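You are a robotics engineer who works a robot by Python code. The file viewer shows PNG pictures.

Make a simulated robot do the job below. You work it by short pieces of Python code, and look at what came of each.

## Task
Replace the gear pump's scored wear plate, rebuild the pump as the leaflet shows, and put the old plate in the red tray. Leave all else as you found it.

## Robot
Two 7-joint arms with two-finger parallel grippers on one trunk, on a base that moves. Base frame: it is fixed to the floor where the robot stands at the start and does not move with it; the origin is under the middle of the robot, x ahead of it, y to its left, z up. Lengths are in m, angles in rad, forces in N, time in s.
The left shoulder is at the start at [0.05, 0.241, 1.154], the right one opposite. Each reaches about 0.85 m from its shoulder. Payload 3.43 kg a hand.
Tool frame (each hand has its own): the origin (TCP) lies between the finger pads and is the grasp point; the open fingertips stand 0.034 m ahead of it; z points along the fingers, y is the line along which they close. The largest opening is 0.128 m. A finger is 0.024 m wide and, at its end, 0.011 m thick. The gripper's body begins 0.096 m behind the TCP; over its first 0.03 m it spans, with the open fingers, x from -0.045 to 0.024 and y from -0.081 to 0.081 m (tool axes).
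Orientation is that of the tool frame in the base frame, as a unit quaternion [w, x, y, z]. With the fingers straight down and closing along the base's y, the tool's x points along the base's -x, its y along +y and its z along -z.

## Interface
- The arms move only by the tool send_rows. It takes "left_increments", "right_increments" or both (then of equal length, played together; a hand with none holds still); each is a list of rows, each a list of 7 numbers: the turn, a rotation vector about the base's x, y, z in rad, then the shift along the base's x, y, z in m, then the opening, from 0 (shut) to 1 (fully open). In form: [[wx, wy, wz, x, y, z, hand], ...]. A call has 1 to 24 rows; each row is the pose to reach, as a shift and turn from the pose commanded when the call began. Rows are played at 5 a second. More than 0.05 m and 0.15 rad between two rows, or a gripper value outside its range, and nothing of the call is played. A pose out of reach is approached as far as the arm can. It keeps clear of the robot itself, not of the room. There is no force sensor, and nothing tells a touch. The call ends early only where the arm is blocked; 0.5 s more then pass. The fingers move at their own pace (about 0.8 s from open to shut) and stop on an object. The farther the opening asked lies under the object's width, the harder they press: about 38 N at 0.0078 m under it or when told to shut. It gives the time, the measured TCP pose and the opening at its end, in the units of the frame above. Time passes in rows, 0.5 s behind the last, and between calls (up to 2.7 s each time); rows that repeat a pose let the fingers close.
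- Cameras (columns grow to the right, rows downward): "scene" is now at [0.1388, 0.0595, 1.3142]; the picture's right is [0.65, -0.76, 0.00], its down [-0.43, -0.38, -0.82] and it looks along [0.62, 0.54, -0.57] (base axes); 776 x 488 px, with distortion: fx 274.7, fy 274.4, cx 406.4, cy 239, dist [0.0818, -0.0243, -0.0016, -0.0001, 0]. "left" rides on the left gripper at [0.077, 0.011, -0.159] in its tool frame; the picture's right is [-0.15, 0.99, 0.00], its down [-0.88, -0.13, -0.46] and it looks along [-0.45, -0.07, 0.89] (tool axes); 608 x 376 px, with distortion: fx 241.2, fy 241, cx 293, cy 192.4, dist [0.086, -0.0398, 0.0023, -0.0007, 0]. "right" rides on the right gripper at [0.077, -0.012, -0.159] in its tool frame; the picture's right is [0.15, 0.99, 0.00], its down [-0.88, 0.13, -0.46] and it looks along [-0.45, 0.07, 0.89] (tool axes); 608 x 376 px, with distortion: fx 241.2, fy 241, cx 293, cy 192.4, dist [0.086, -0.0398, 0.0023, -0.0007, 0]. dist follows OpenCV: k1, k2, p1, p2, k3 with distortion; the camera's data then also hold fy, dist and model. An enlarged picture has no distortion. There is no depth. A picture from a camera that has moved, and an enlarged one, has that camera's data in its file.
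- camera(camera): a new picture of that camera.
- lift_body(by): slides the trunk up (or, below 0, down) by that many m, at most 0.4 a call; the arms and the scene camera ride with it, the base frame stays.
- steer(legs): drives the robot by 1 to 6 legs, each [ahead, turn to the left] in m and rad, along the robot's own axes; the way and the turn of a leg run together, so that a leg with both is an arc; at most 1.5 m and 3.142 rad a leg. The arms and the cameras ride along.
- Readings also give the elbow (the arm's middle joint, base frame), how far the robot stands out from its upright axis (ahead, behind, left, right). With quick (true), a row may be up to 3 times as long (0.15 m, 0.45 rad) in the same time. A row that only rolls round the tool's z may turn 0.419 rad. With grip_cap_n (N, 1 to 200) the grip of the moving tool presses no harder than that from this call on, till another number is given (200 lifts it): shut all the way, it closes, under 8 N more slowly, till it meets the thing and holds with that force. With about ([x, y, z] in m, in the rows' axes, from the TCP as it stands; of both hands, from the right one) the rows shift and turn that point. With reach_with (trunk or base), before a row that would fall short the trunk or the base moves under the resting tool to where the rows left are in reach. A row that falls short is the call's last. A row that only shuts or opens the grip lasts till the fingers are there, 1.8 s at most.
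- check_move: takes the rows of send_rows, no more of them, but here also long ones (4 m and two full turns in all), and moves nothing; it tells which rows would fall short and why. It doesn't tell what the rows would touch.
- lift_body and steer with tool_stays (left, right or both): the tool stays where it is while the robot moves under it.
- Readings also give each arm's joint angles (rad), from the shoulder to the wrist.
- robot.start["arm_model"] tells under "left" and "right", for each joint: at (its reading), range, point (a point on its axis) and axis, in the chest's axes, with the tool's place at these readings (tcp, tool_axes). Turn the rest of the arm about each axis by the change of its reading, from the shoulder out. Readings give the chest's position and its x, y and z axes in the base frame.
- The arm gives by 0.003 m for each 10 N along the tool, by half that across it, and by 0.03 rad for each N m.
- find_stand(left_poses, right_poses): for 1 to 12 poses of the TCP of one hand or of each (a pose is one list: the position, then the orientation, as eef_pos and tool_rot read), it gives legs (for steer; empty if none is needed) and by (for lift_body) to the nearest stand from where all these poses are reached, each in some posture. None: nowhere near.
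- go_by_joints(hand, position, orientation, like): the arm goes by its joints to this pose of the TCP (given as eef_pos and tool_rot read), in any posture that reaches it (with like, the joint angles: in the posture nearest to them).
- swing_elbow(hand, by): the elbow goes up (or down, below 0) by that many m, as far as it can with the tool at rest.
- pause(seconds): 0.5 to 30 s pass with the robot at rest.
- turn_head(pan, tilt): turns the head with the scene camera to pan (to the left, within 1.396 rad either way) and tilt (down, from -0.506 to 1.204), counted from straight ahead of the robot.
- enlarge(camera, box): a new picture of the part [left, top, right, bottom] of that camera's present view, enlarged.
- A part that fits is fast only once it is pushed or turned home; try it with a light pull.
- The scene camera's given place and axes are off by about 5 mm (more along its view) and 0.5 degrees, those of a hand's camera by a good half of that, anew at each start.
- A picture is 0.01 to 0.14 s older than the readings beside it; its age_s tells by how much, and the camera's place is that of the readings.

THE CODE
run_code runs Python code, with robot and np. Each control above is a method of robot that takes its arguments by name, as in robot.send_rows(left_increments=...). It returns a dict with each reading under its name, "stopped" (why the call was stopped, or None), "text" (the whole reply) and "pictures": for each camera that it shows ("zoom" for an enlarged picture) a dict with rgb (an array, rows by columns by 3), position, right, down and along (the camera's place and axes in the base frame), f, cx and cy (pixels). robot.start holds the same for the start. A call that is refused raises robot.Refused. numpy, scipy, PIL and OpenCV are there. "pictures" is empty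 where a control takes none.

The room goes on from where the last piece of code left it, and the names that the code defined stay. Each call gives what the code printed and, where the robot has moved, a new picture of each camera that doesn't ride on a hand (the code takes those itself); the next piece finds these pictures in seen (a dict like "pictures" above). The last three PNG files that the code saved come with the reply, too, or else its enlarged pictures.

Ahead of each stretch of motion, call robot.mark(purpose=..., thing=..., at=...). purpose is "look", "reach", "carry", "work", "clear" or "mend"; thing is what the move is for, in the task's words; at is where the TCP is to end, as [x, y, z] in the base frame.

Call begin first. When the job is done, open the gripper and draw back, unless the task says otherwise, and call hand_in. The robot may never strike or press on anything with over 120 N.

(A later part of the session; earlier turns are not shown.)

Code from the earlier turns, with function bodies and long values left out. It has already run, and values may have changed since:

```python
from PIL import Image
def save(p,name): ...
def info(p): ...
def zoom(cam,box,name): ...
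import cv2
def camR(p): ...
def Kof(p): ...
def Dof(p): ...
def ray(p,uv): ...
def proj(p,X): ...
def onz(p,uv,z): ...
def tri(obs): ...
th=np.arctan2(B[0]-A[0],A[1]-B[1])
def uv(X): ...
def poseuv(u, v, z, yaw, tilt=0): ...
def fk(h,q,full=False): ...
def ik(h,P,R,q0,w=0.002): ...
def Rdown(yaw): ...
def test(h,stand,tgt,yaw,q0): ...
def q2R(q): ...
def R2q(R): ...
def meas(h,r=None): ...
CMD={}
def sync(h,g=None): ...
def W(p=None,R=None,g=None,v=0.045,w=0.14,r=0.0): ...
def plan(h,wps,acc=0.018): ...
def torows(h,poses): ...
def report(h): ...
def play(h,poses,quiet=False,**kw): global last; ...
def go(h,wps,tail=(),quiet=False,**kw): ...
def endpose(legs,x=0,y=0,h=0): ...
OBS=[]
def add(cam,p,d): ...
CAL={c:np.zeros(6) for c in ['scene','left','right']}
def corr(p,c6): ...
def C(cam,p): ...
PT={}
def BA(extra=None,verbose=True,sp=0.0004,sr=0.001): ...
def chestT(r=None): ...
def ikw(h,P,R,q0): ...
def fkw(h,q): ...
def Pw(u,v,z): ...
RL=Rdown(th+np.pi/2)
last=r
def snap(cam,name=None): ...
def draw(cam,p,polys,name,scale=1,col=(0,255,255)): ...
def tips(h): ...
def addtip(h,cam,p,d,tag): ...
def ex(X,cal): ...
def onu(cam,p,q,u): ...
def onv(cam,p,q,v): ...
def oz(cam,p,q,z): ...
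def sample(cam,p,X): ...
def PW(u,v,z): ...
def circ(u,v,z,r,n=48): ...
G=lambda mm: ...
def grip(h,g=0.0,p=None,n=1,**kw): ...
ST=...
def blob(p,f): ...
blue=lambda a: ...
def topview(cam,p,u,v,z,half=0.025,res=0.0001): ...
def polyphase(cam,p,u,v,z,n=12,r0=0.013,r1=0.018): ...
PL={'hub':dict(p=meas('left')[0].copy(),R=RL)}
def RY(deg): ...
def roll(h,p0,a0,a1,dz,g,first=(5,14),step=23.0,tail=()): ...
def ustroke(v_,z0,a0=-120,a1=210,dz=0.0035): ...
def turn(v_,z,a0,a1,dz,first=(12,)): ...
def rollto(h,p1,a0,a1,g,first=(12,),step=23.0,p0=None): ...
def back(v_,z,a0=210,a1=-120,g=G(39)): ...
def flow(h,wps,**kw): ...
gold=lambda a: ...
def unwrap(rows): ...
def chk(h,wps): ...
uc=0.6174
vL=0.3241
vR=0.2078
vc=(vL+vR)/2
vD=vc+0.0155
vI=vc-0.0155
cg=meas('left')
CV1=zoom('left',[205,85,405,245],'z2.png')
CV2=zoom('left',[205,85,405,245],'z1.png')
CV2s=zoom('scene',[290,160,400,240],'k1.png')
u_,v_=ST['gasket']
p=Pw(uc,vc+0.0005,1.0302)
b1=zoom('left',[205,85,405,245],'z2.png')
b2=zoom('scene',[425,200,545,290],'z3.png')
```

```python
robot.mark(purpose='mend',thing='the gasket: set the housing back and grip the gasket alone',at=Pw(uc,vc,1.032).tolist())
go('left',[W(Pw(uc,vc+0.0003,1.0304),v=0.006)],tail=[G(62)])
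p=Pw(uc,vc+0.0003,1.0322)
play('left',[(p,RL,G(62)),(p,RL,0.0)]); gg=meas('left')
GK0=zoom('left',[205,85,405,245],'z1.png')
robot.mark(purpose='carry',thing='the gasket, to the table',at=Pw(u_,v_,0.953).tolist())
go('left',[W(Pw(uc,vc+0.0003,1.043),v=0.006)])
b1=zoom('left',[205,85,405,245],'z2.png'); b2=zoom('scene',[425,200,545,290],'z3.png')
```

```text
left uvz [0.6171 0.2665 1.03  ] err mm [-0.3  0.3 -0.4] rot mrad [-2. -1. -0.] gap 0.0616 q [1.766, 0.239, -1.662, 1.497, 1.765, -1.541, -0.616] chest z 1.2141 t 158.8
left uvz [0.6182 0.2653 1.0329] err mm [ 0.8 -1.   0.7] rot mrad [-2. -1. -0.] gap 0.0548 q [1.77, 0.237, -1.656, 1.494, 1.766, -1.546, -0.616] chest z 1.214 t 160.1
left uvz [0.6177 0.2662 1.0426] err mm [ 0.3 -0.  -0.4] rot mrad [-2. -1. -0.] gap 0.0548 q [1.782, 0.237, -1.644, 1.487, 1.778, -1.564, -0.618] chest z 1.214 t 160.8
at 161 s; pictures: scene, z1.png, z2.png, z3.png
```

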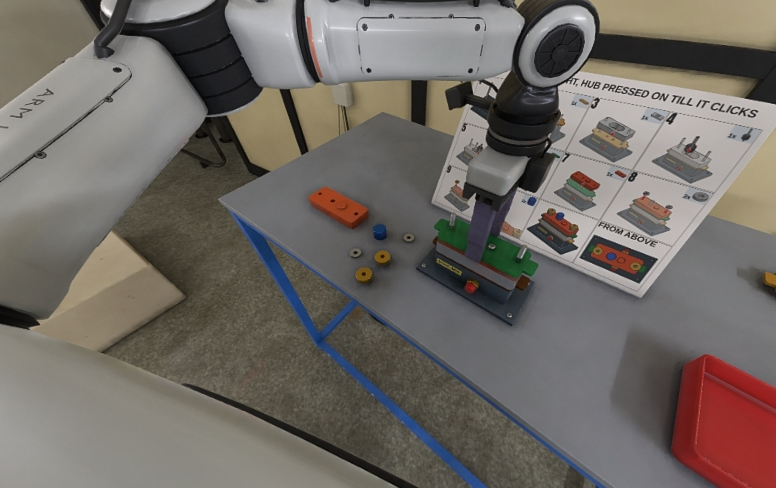

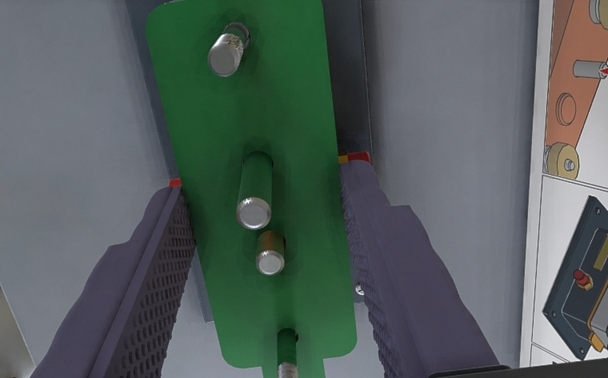

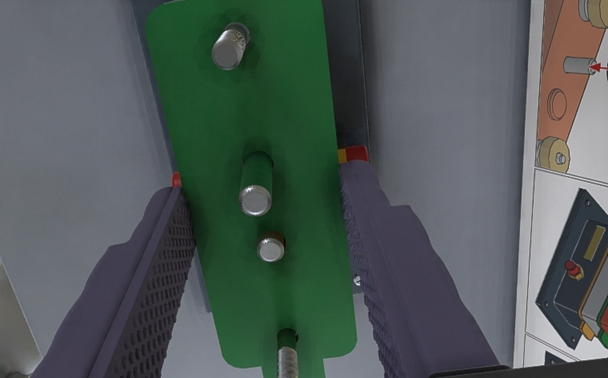

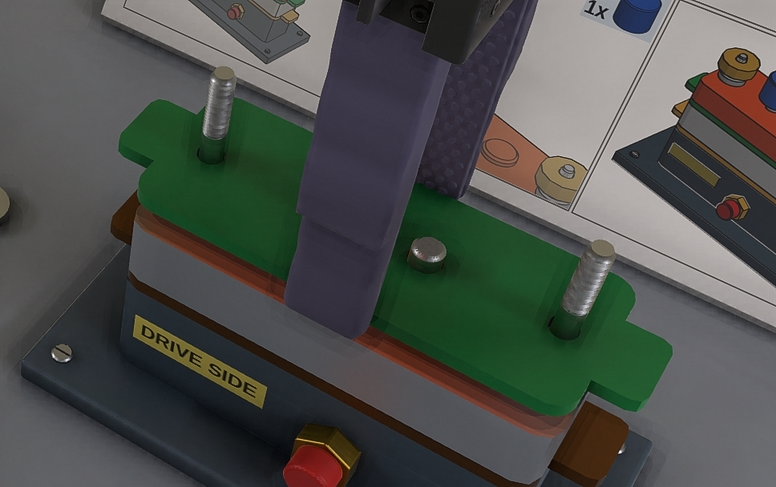

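```python
go('left',[W(Pw(uc,vc+0.0003,1.095),v=0.01)],quiet=True)
GK1=zoom('left',[205,85,405,245],'k1.png'); assert last['left_finger_gap']>0.052
go('left',[W(Pw(u_,v_,1.10),r=0.07),W(Pw(u_,v_,0.964),v=0.03),W(Pw(u_,v_,0.9534),v=0.006)])
GK2=zoom('left',[205,85,405,245],'k1.png')
robot.mark(purpose='clear',thing='the gasket',at=CMD['left']['p'].tolist())
grip('left',G(68),quiet=True); PL['gasket']=dict(p=meas('left')[0].copy(),R=RL)
GK3=zoom('left',[205,85,405,245],'z1.png'); GE0s=zoom('scene',[440,205,530,275],'z2.png')
robot.mark(purpose='reach',thing='the idler gear',at=Pw(uc,vI,1.033).tolist())
go('left',[W(Pw(u_,v_,1.11),r=0.07),W(Pw(uc,vI,1.105),g=G(30),r=0.025),W(Pw(uc,vI,1.045),g=G(26),v=0.02),W(Pw(uc,vI,1.0335),v=0.008)])
b1=zoom('left',[245,115,365,215],'z3.png')
```

```text
left uvz [0.5107 0.6048 0.9545] err mm [ 0.7 -0.2  1.1] rot mrad [-2. -1. -0.] gap 0.0548 q [1.658, 1.147, -1.747, 1.717, 1.593, -1.47, -1.295] chest z 1.2105 t 165.8
left uvz [0.6176 0.2508 1.0335] err mm [0.2 0.4 0. ] rot mrad [-6.  1.  4.] gap 0.0268 q [1.775, 0.201, -1.656, 1.48, 1.778, -1.543, -0.588] chest z 1.2111 t 170.5
at 170 s; pictures: scene, z1.png, z2.png, z3.png
```

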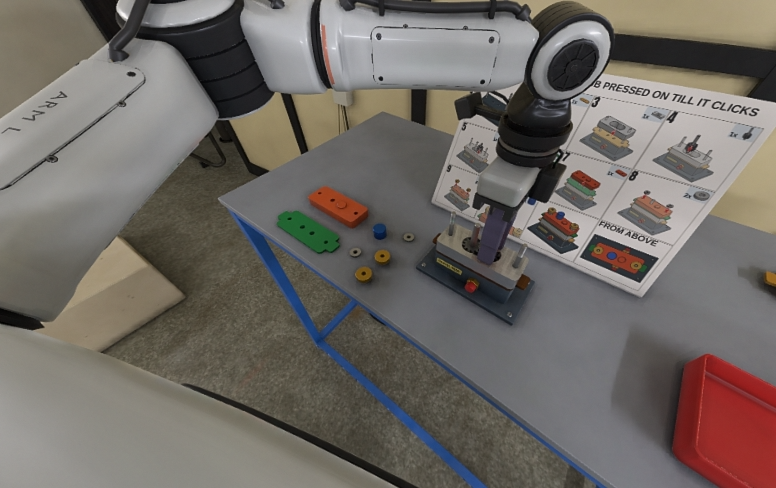

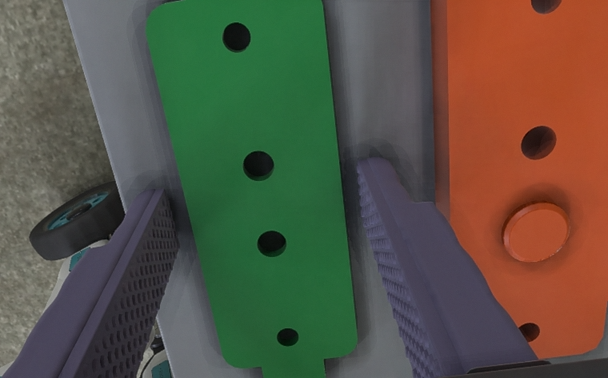

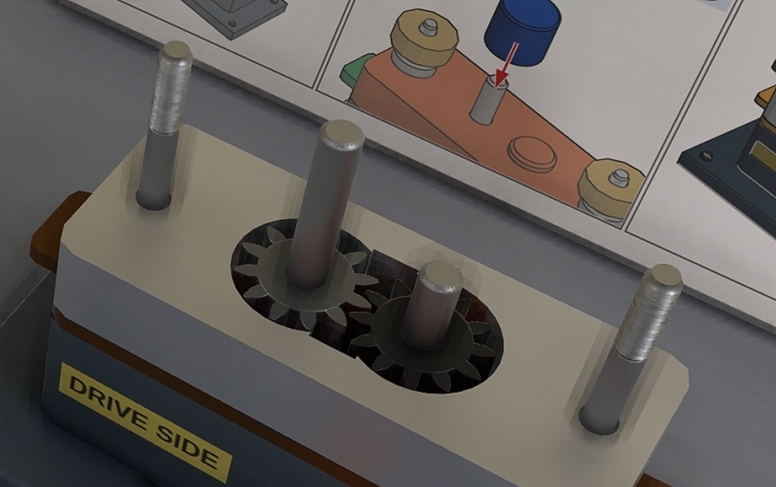

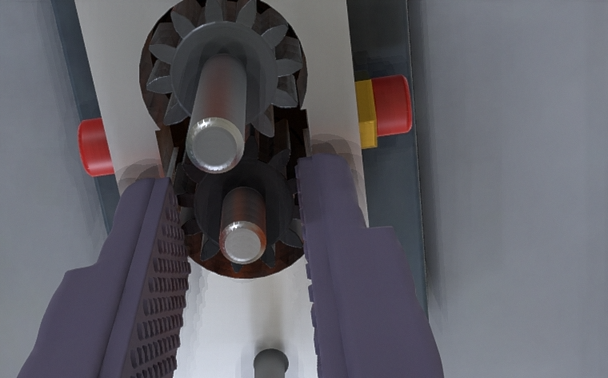

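```python
add('left',b1,dict(shD=(214,146),shI=(242,243.5)))
add('scene',GE0s,dict(shD=(342,134),shI=(441,275),stL=(176,50),stR=(665,275)))
BA(ex,sp=0.0005,sr=0.0015,verbose=False); print([uv(PT[n]) for n in ('stL','stR','shD','shI')])
def gam(a,g=0.55): return (255*(a/255.)**g).astype(np.uint8)
Image.fromarray(gam(np.hstack([topview('scene',GE0s,uc,vc,0.9955,.04,0.00014),topview('left',b1,uc,vc,0.9955,.04,0.00014)]))).save('z1.png')
GE0=b1
robot.mark(purpose='carry',thing="the idler gear, to stand in the cover's shaft hole",at=Pw(0.60,0.62,0.999).tolist())
grip('left',0.0); ig=meas('left')
ID0=zoom('left',[245,115,365,215],'k1.png')
go('left',[W(Pw(uc,vI,1.06),v=0.007),W(Pw(uc,vI,1.135),v=0.02)])
ID1=zoom('left',[245,115,365,215],'z2.png'); b2=zoom('scene',[440,170,560,280],'z3.png')
```

```text
[array([0.6172, 0.324 , 1.0452]), array([0.6174, 0.2079, 1.0452]), array([0.6172, 0.2815, 1.043 ]), array([0.6171, 0.2509, 1.0161])]
left uvz [0.6176 0.2509 1.0334] err mm [ 0.2  0.5 -0.1] rot mrad [-6.  1.  4.] gap 0.009 q [1.775, 0.201, -1.656, 1.48, 1.778, -1.543, -0.588] chest z 1.2111 t 171.2
left uvz [0.6178 0.2501 1.1356] err mm [ 0.4 -0.4  0.6] rot mrad [-6.  1.  4.] gap 0.009 q [1.925, 0.168, -1.546, 1.353, 1.901, -1.719, -0.642] chest z 1.2114 t 173.5
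at 174 s; pictures: scene, k1.png, z2.png, z3.png
```

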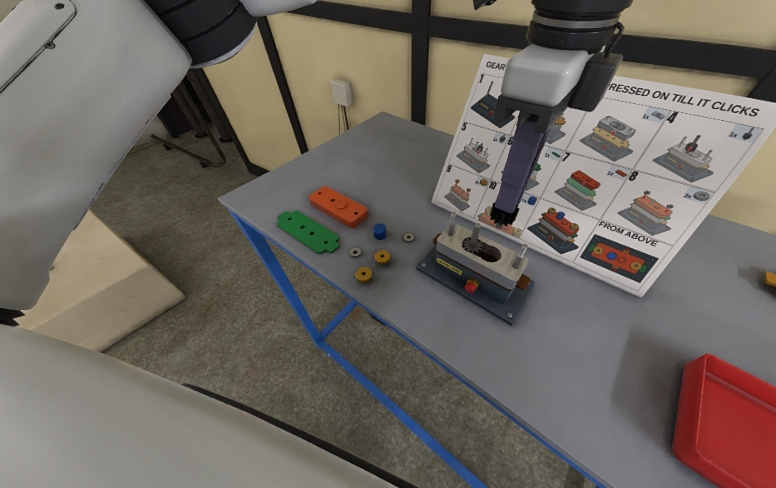

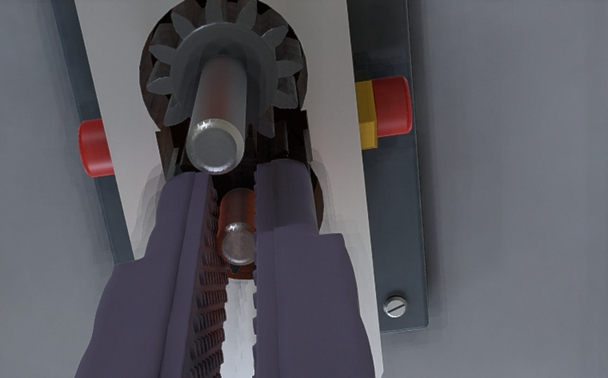

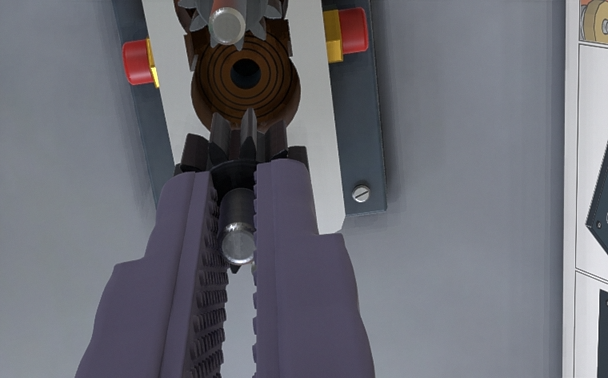

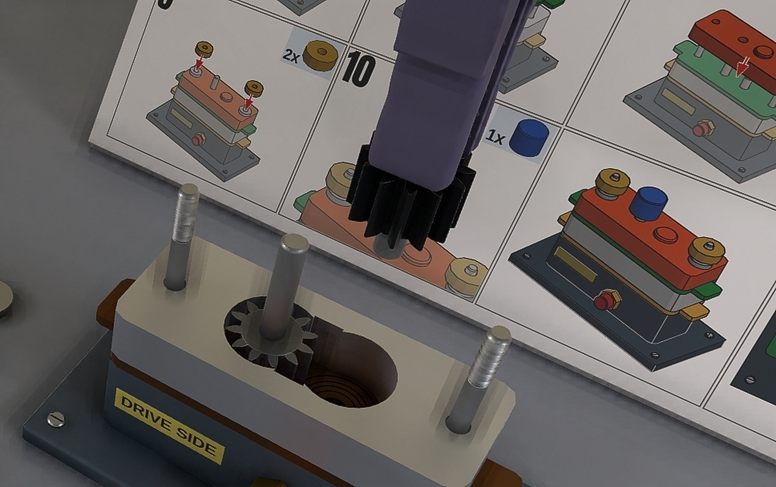

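```python
def rectcirc(cam,p,u,v,z,r,search=0.002,sign=0,arc=None):
    # fit a circle of radius r on the plane z by edge strength
    a=np.radians(np.arange(0,360,4.)) if arc is None else np.radians(np.arange(arc[0],arc[1],3.))
    half=r+search+0.001; res=0.00005
    im=topview(cam,p,u,v,z,half,res).astype(float); im=cv2.GaussianBlur(im,(0,0),2.0)
    gy,gx=np.gradient(im,axis=(0,1)); n=im.shape[0]; best=(-1e9,)
    ds=np.arange(-search,search+1e-9,0.0001); DU,DV=np.meshgrid(ds,ds,indexing='ij')
    for rr in np.atleast_1d(r if not isinstance(r,tuple) else r)+np.array([-.0003,-.00015,0,.00015,.0003]):
        i=np.round((half-(DU[...,None]+rr*np.cos(a)))/res-0.5).astype(int); j=np.round((half-(DV[...,None]+rr*np.sin(a)))/res-0.5).astype(int)
        g=-(gy[i,j]*np.cos(a)[:,None]+gx[i,j]*np.sin(a)[:,None])
        s=np.linalg.norm(g,axis=-1) if sign==0 else sign*g.sum(-1)
        s=np.sign(s)*np.sqrt(np.abs(s)); s=s.mean(-1); k=np.unravel_index(np.argmax(s),s.shape)
        if s[k]>best[0]: best=(s[k],u+DU[k],v+DV[k],rr)
    return np.array(best[1:]+best[:1])
print('stub end',onu('scene',b2,(389,248),uc), 'TCP',uv(meas('left')[0]))
print('cover hole',rectcirc('left',CV2,0.60,0.62,0.937,0.0055,0.003),rectcirc('left',GK3,0.60,0.62,0.937,0.0055,0.003),rectcirc('scene',CV2s,0.60,0.62,0.937,0.0055,0.003))
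print('cover hole in grip',rectcirc('left',CV1,uc,vD,1.0806,0.0055,0.003),uv(PL['cover']['p']),uv(cg[0]))
polys=[circ(uc,0.2505,z,0.005) for z in (1.0583,1.074,1.098)]+[circ(uc,0.2505,z,0.018) for z in (1.0742,1.098)]
zs_=zoom('scene',[480,195,530,235],'k1.png'); draw('scene',zs_,polys,'z1.png')
Image.fromarray(gam(np.hstack([topview('scene',GE0s,uc,vc,0.9955,.04,0.00014),topview('left',GE0,uc,vc,0.9955,.04,0.00014)]))).save('z2.png')
save(CV2,'z3.png')
```

```text
stub end [0.6174 0.2502 1.0591] TCP [0.6178 0.2501 1.1356]
cover hole [0.6006 0.6198 0.0055 3.1862] [0.599  0.6197 0.0055 3.2618] [0.6003 0.62   0.0055 2.6745]
cover hole in grip [0.6183 0.2807 0.0055 2.7038] [0.5998 0.6044 0.9554] [0.6173 0.2668 1.0393]
at 174 s; pictures: z1.png, z2.png, z3.png
```

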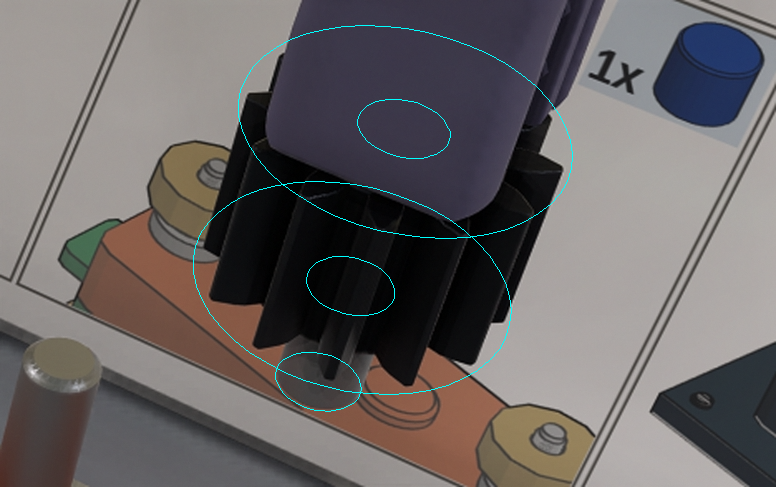

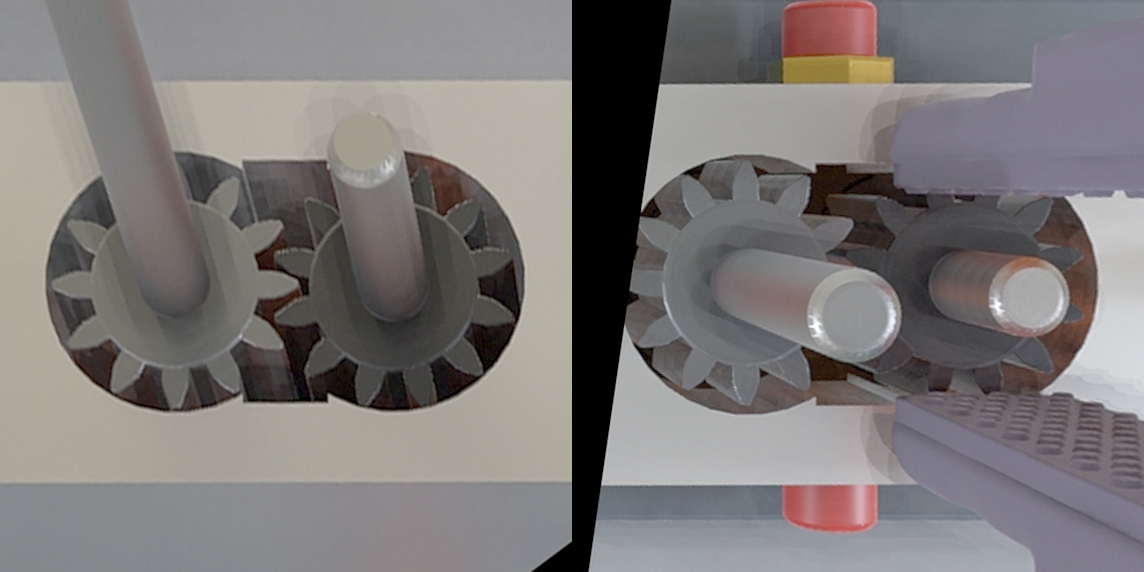

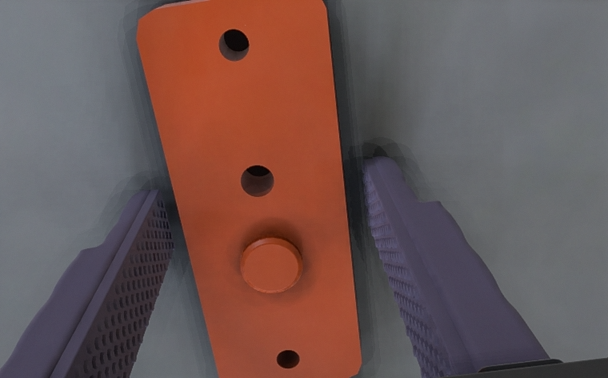

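```python
cu,cv_=0.6000,0.6198
print('stud hole of cover',rectcirc('left',CV2,0.60,0.6625,0.937,0.0045,0.003))
go('left',[W(Pw(cu,cv_,1.13),r=0.06),W(Pw(cu,cv_,1.03),v=0.03),W(Pw(cu,cv_,1.019),v=0.008)])
b1=zoom('left',[225,80,385,215],'z1.png'); b2=zoom('scene',[305,170,375,230],'z2.png')
P=uv(meas('left')[0])
print('stud hole now',rectcirc('left',b1,0.60,0.6625,0.937,0.0045,0.003),'shaft top',rectcirc('left',b1,P[0],P[1],P[2]-0.0173,0.004,0.002))
```

```text
stud hole of cover [0.6005 0.6625 0.0045 3.5046]
left uvz [0.6004 0.621  1.0186] err mm [ 0.4  1.2 -0.4] rot mrad [0. 3. 5.] gap 0.009 q [1.728, 0.852, -1.689, 1.264, 1.67, -1.606, -1.45] chest z 1.2109 t 176.8
stud hole now [0.5998 0.6615 0.0043 3.1154] shaft top [0.6001 0.6203 0.0039 2.8858]
at 177 s; pictures: scene, z1.png, z2.png
```

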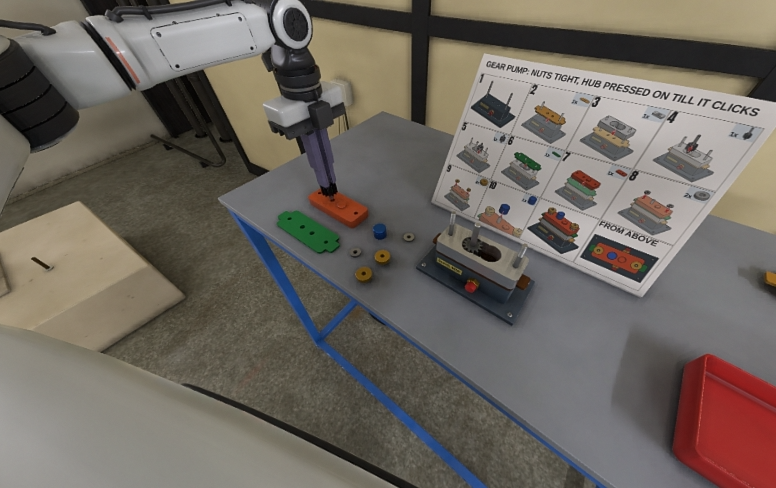

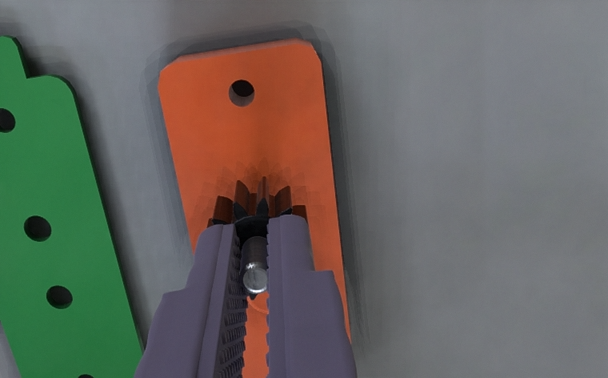

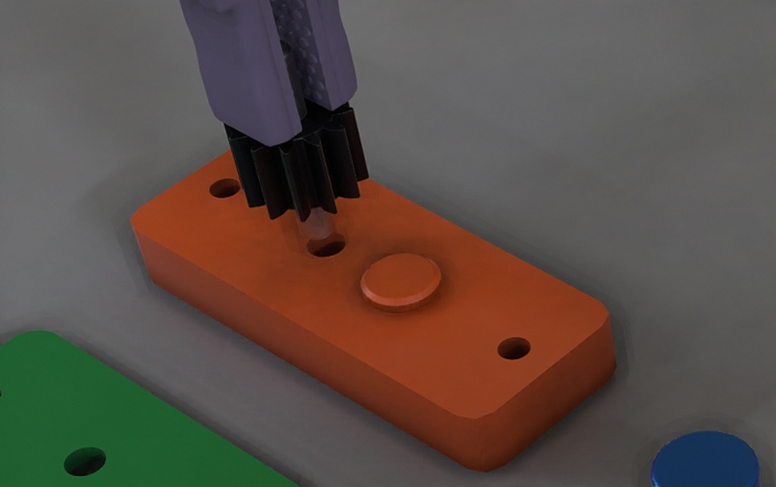

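```python
go('left',[W(Pw(cu,cv_-0.0013,1.016),v=0.003),W(Pw(cu,cv_-0.0013,0.9988),v=0.005)])
b1=zoom('left',[225,80,385,215],'z1.png'); b2=zoom('scene',[305,170,375,230],'z2.png')
```

```text
left uvz [0.6002 0.6184 0.9987] err mm [ 0.2 -0.1 -0.1] rot mrad [2. 4. 2.] gap 0.009 q [1.689, 0.855, -1.691, 1.276, 1.655, -1.569, -1.442] chest z 1.2109 t 178.0
at 178 s; pictures: scene, z1.png, z2.png
```

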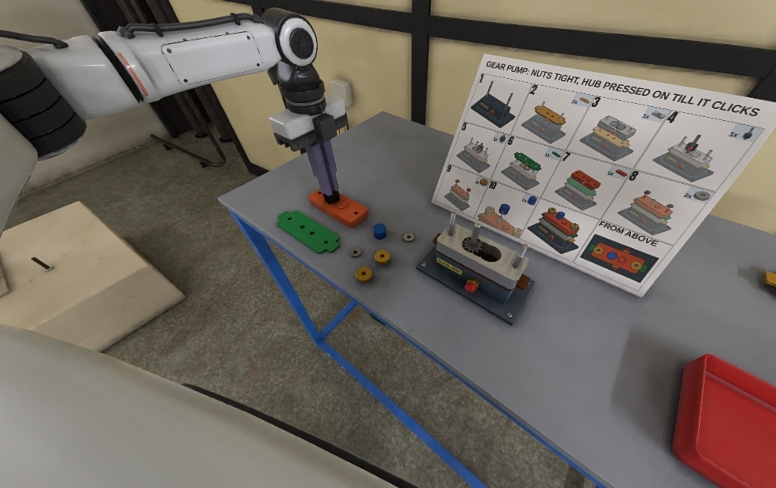

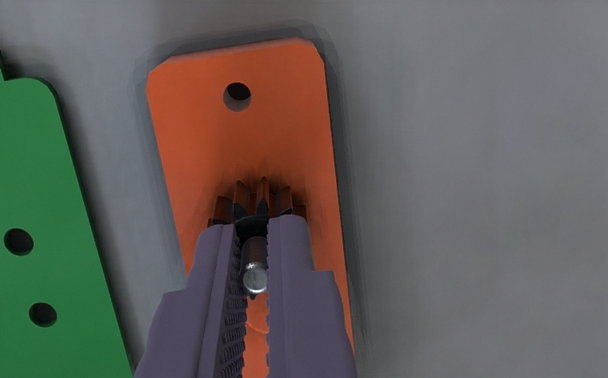

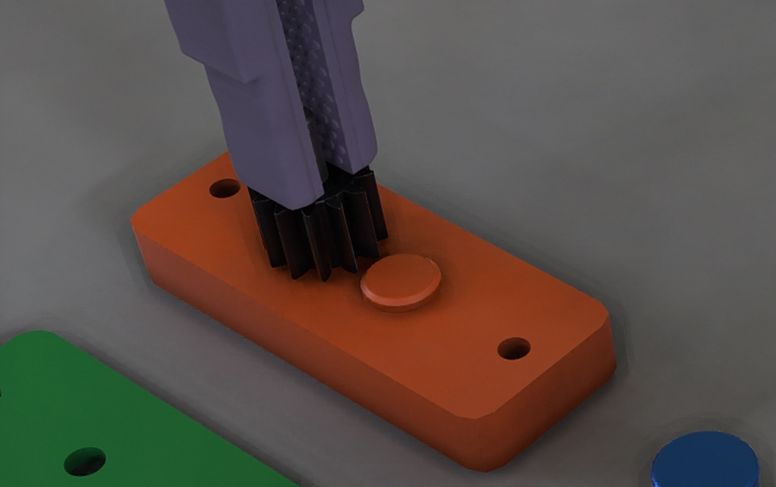

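```python
robot.mark(purpose='clear',thing='the idler gear',at=CMD['left']['p'].tolist())
grip('left',G(26),quiet=True); PL['idler']=dict(p=meas('left')[0].copy(),R=RL)
ID2=zoom('left',[245,115,365,215],'z1.png')
robot.mark(purpose='reach',thing='the drive gear',at=Pw(uc,vD,1.042).tolist())
go('left',[W(Pw(cu,cv_-0.0013,1.115),r=0.06),W(Pw(uc,vD,1.11),r=0.022),W(Pw(uc,vD,1.042),v=0.018)])
b1=zoom('left',[245,115,365,215],'z2.png'); b2=zoom('scene',[425,200,545,290],'z3.png')
```

```text
left uvz [0.6175 0.2803 1.0432] err mm [ 0.1 -1.1  1.2] rot mrad [-1.  2.  2.] gap 0.026 q [1.777, 0.279, -1.635, 1.506, 1.77, -1.576, -0.637] chest z 1.2112 t 182.2
at 182 s; pictures: scene, z1.png, z2.png, z3.png
```

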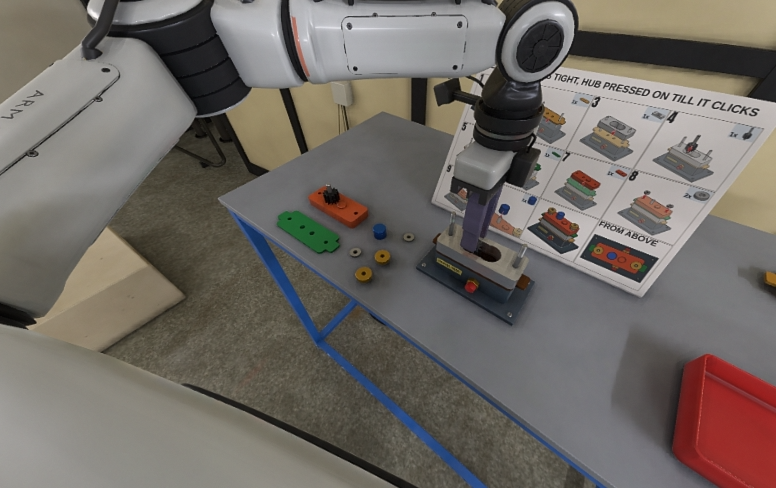

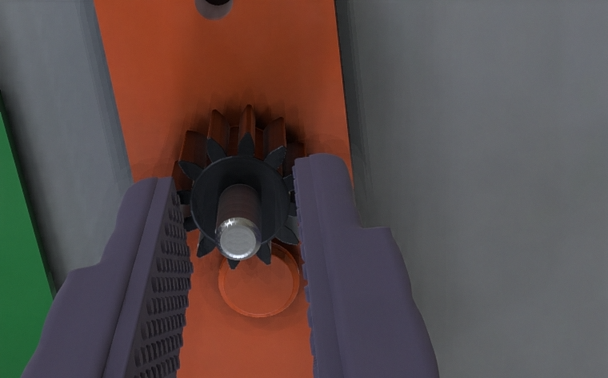

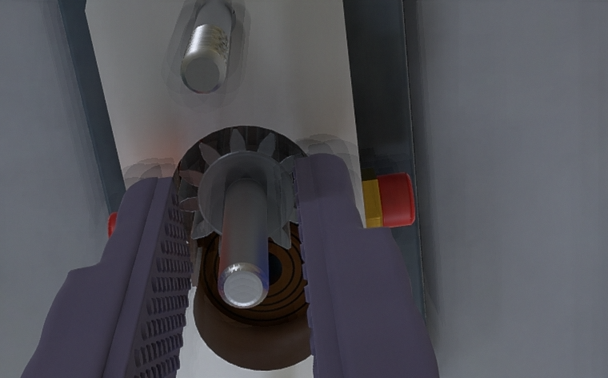

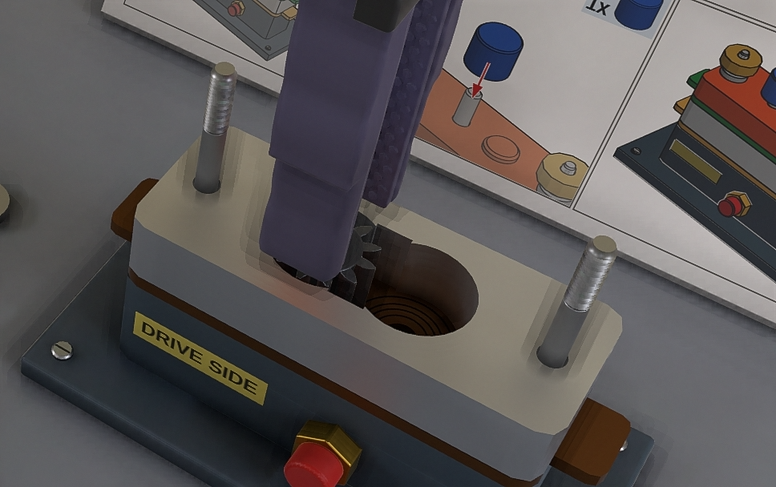

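```python
robot.mark(purpose='carry',thing='the drive gear, held aside',at=Pw(0.55,0.54,1.14).tolist())
grip('left',0.0,p=Pw(uc,vD+0.0005,1.042)); dg=meas('left')
DG0=zoom('left',[245,115,365,215],'k1.png'); DG0f=zoom('left',[215,60,395,215],'k1.png')
go('left',[W(Pw(uc,vD,1.068),v=0.007),W(Pw(uc,vD,1.15),v=0.02,r=0.012),W(Pw(0.55,0.54,1.15))])
DG1=zoom('left',[245,115,365,215],'z1.png')
R0=snap('right','z2.png'); HS0=zoom('scene',[425,200,545,290],'z3.png')
```

```text
left uvz [0.6175 0.2803 1.0433] err mm [ 0.1 -1.6  1.3] rot mrad [0. 0. 2.] gap 0.0091 q [1.777, 0.279, -1.635, 1.508, 1.77, -1.576, -0.637] chest z 1.2112 t 183.2
left uvz [0.551  0.54   1.1504] err mm [1.  0.  0.4] rot mrad [-1.  2.  2.] gap 0.0091 q [1.934, 0.878, -1.543, 1.538, 1.803, -1.883, -1.157] chest z 1.2126 t 187.0
at 187 s; pictures: scene, z1.png, z2.png, z3.png
```

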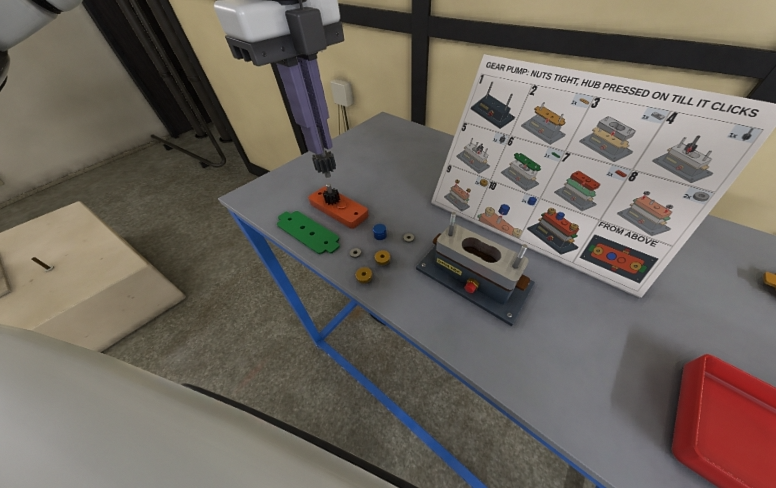

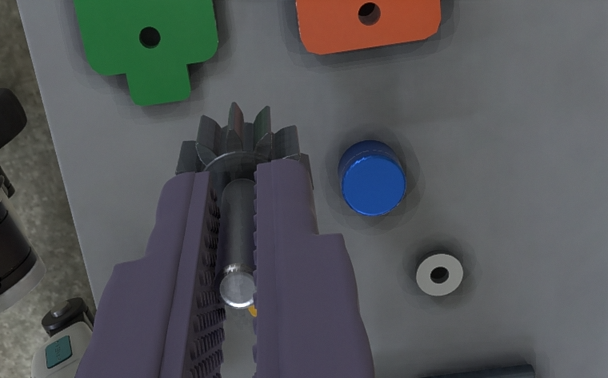

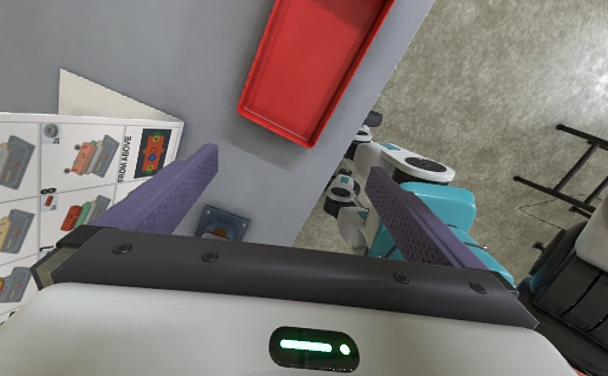

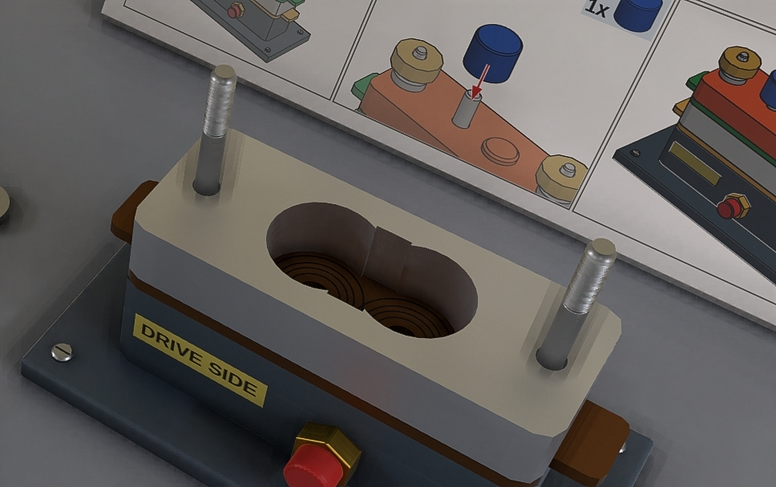

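```python
Sn=seen['scene']
print('tray corner',uv(tri([(C('right',R0),(238,109)),(C('scene',Sn),(705,356))])[0]),oz('right',R0,(312,147),0.957))
rs0=zoom('right',[195,195,265,245],'k1.png')
RR=Rdown(th-np.pi/2)
robot.mark(purpose='reach',thing='the gear housing',at=Pw(uc,vc,1.012).tolist())
wps=[W(Pw(uc,vc-0.01,1.12),RR,g=G(76))]
if chk('right',wps): go('right',wps)
r1=zoom('right',[225,75,365,165],'z1.png'); r2=zoom('right',[215,140,385,245],'z2.png'); r3=zoom('scene',[425,170,575,290],'z3.png')
```

```text
tray corner [ 0.664  -0.0445  0.9491] [ 0.5284 -0.0417  0.957 ]
10 rows every row is in reach
right uvz [0.6174 0.2554 1.12  ] err mm [ 0.  -0.5  0. ] rot mrad [-3.  0.  2.] gap 0.0761 q [1.972, 0.136, -1.669, 1.344, 1.967, -1.627, -0.084] chest z 1.2136 t 189.9
at 190 s; pictures: scene, z1.png, z2.png, z3.png
```

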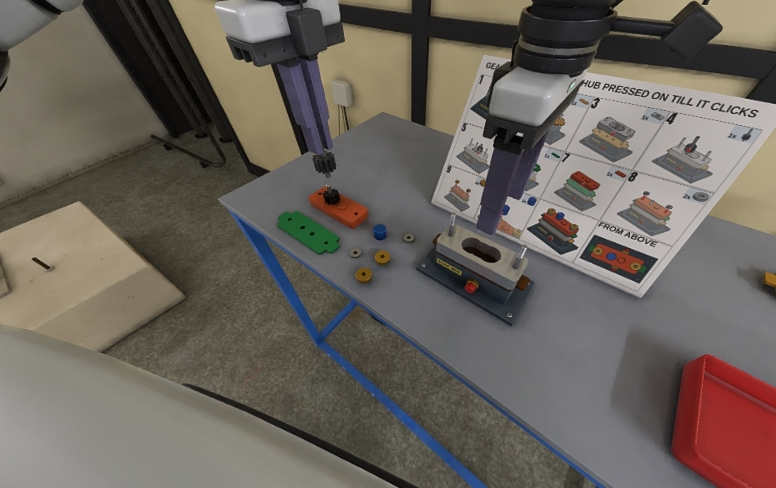

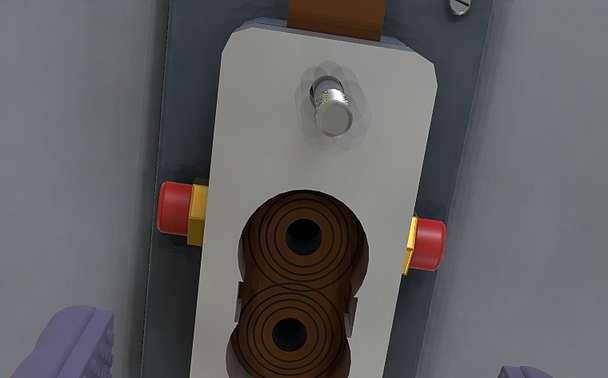

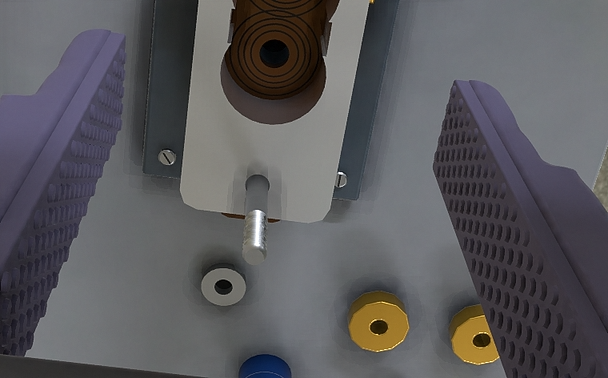

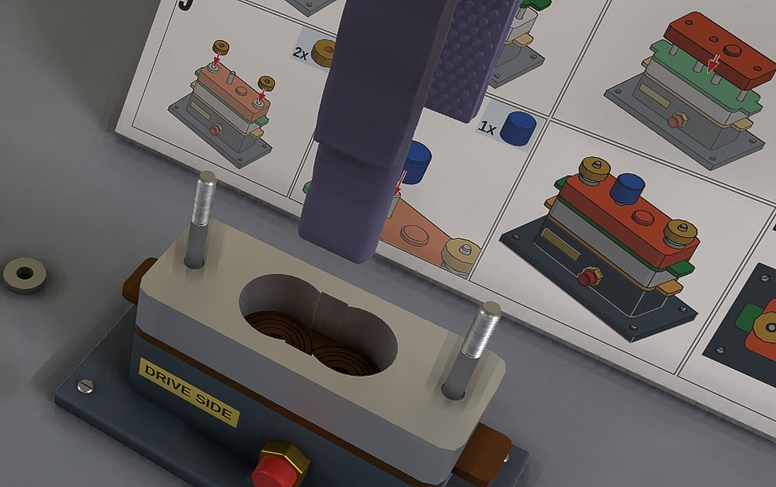

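```python
r4=zoom('right',[255,45,375,120],'z1.png')
add('right',r1,dict(stR=(334.5,119)))
add('right',r2,dict(stL=(254,256),sFL=(167,157)))
addtip('right','right',r2,{(1,1):(454,80),(-1,1):(433,165),(1,-1):(125,35),(-1,-1):(122,123)},'c')
BA(ex,sp=0.0005,sr=0.0015,verbose=False); print(CAL['right']*1000)
print(oz('right',r1,(334.5,119),1.0452),oz('right',r2,(254,256),1.0452),oz('right',r2,(167,157),0.9289))
go('right',[W(Pw(uc,vc,1.08),v=0.025,r=0.01),W(Pw(uc,vc,1.012),g=G(70),v=0.02)])
r5=zoom('right',[200,55,400,240],'z2.png'); r6=zoom('scene',[425,200,545,290],'z3.png')
```

```text
[-0.8674 -0.1406  0.1448  1.7381  1.7973 -3.6653]
[0.6171 0.2079 1.0452] [0.6167 0.324  1.0452] [0.6554 0.3497 0.9289]
right uvz [0.6171 0.2661 1.0103] err mm [-0.3  0.2 -1.7] rot mrad [-1.  2. -0.] gap 0.0702 q [1.82, 0.122, -1.791, 1.417, 1.848, -1.428, -0.035] chest z 1.2122 t 191.4
at 191 s; pictures: scene, z1.png, z2.png, z3.png
```

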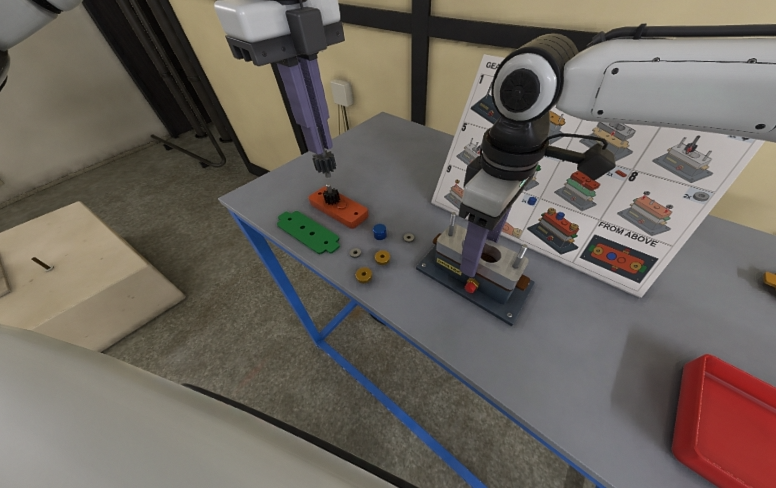

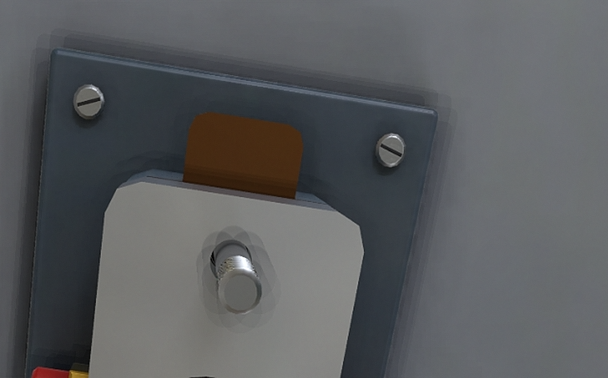

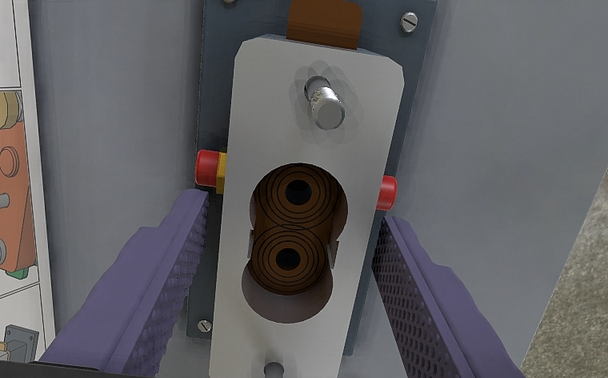

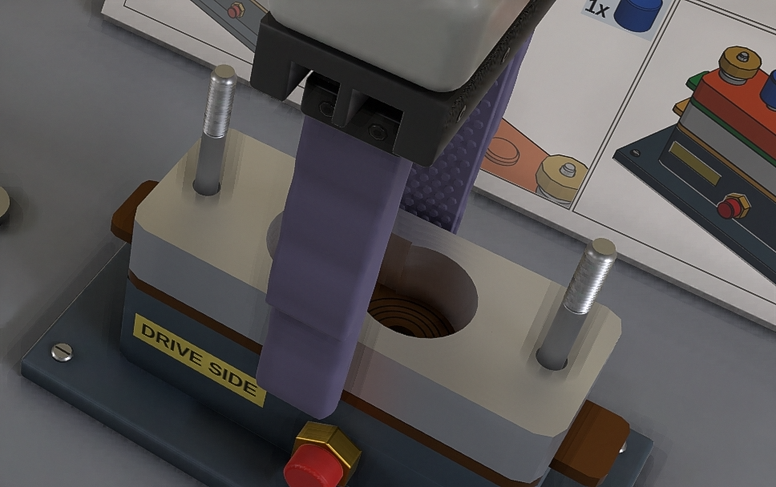

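```python
add('right',r4,dict(stR=(240,292),sFR=(88.5,102),sNR=(391,150)))
add('right',r5,dict(stR=(330,114.5),sNR=(409.5,21),sFL=(205.5,326)))
add('right',rs0,{})
BA(ex,sp=0.0005,sr=0.0015,verbose=False); print(CAL['right']*1000,[uv(PT[n]) for n in ('stL','stR')])
ST['housing']=(0.60,0.075); u_,v_=ST['housing']
robot.mark(purpose='carry',thing='the gear housing, to the table',at=Pw(u_,v_,0.956).tolist())
grip('right',0.0); hg=meas('right')
HG0=zoom('right',[200,55,400,240],'k1.png')
go('right',[W(Pw(uc,vc,1.035),v=0.007),W(Pw(uc,vc,1.103),v=0.012)])
HG1=zoom('right',[200,55,400,240],'z1.png'); r6=zoom('scene',[425,190,555,295],'z2.png')
```

```text
[-0.9895  0.5374  0.2948  1.2187  1.6398 -3.5425] [array([0.6171, 0.324 , 1.045 ]), array([0.6174, 0.2079, 1.045 ])]
right uvz [0.6177 0.2663 1.0124] err mm [0.3 0.4 0.4] rot mrad [-1.  2. -0.] gap 0.0557 q [1.822, 0.124, -1.789, 1.419, 1.848, -1.429, -0.035] chest z 1.2122 t 192.7
right uvz [0.6155 0.267  1.1044] err mm [-1.9  1.   1.4] rot mrad [-1.  2. -0.] gap 0.0557 q [1.951, 0.112, -1.684, 1.332, 1.957, -1.597, -0.079] chest z 1.2122 t 195.1
at 195 s; pictures: scene, k1.png, z1.png, z2.png
```

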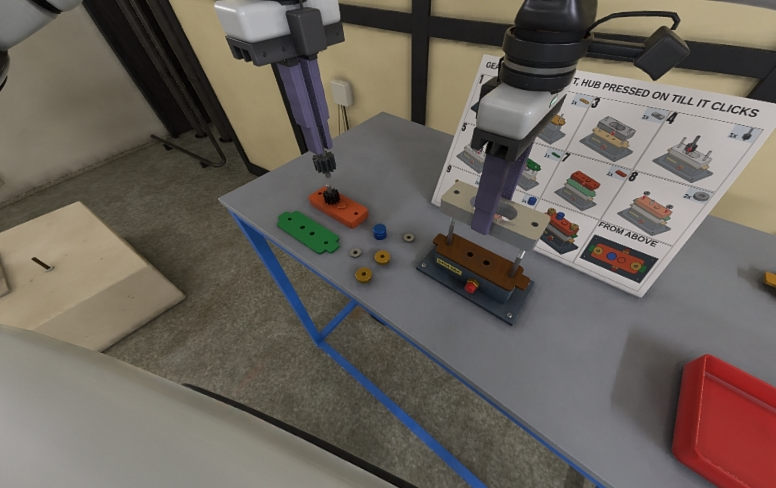

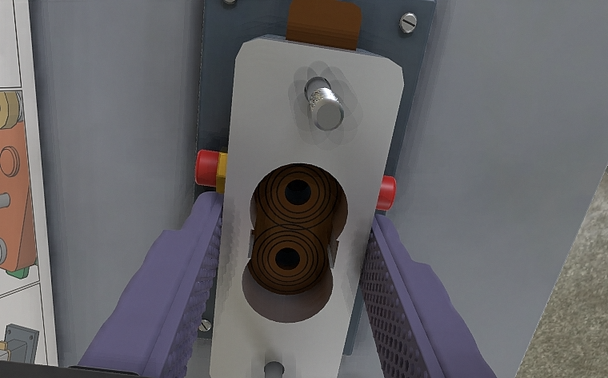

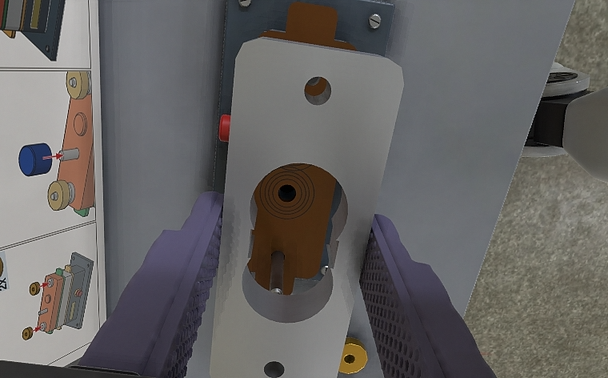

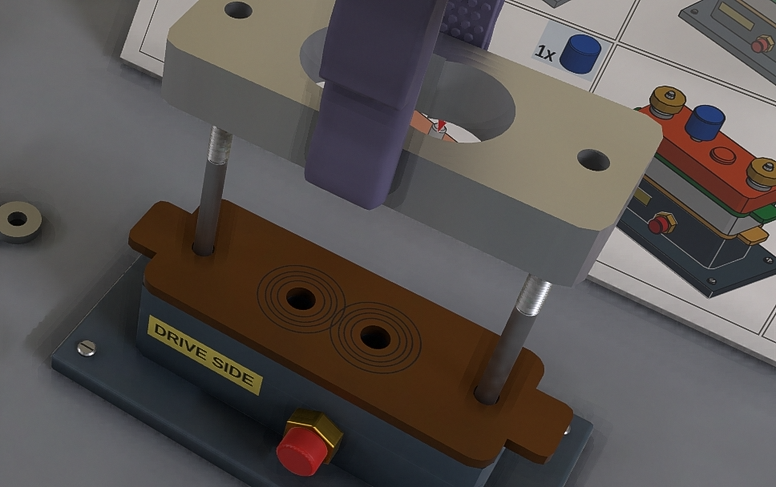

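```python
go('right',[W(Pw(u_,v_,1.10),r=0.05),W(Pw(u_,v_,0.967),v=0.03),W(Pw(u_,v_,0.9567),v=0.006)])
robot.mark(purpose='clear',thing='the gear housing',at=CMD['right']['p'].tolist())
grip('right',G(70)); PL['housing']=dict(p=meas('right')[0].copy(),R=RR)
HG2=zoom('right',[200,55,400,240],'z1.png')
robot.mark(purpose='reach',thing='the old wear plate',at=Pw(uc,vc,1.003).tolist())
go('right',[W(Pw(u_,v_,1.11),r=0.05),W(Pw(uc,vc,1.105),r=0.025),W(Pw(uc,vc,1.013),g=G(66),v=0.025),W(Pw(uc,vc,1.0032),v=0.006)])
r5=zoom('right',[200,55,400,240],'z2.png'); r6=zoom('scene',[425,210,545,300],'k3.png')
draw('scene',r6,tips('right')+[PW(uc-0.028,np.array([0.22,0.31]),z) for z in (0.967,0.972)],'z3.png',2)
```

```text
right uvz [0.5991 0.075  0.9584] err mm [-0.9 -0.   1.7] rot mrad [-1.  2. -0.] gap 0.0557 q [1.773, 0.738, -1.88, 2.046, 1.628, -1.353, -0.005] chest z 1.2155 t 197.8
right uvz [0.599  0.0739 0.957 ] err mm [-1.  -1.1  0.3] rot mrad [-1.  2. -0.] gap 0.0695 q [1.772, 0.738, -1.88, 2.042, 1.627, -1.351, -0.005] chest z 1.2154 t 198.8
right uvz [0.6158 0.2665 1.0029] err mm [-1.6  0.5 -0.3] rot mrad [-4. -1. -0.] gap 0.0662 q [1.806, 0.117, -1.799, 1.419, 1.833, -1.419, -0.028] chest z 1.2126 t 201.9
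at 202 s; pictures: scene, z2.png, k3.png, z3.png
```

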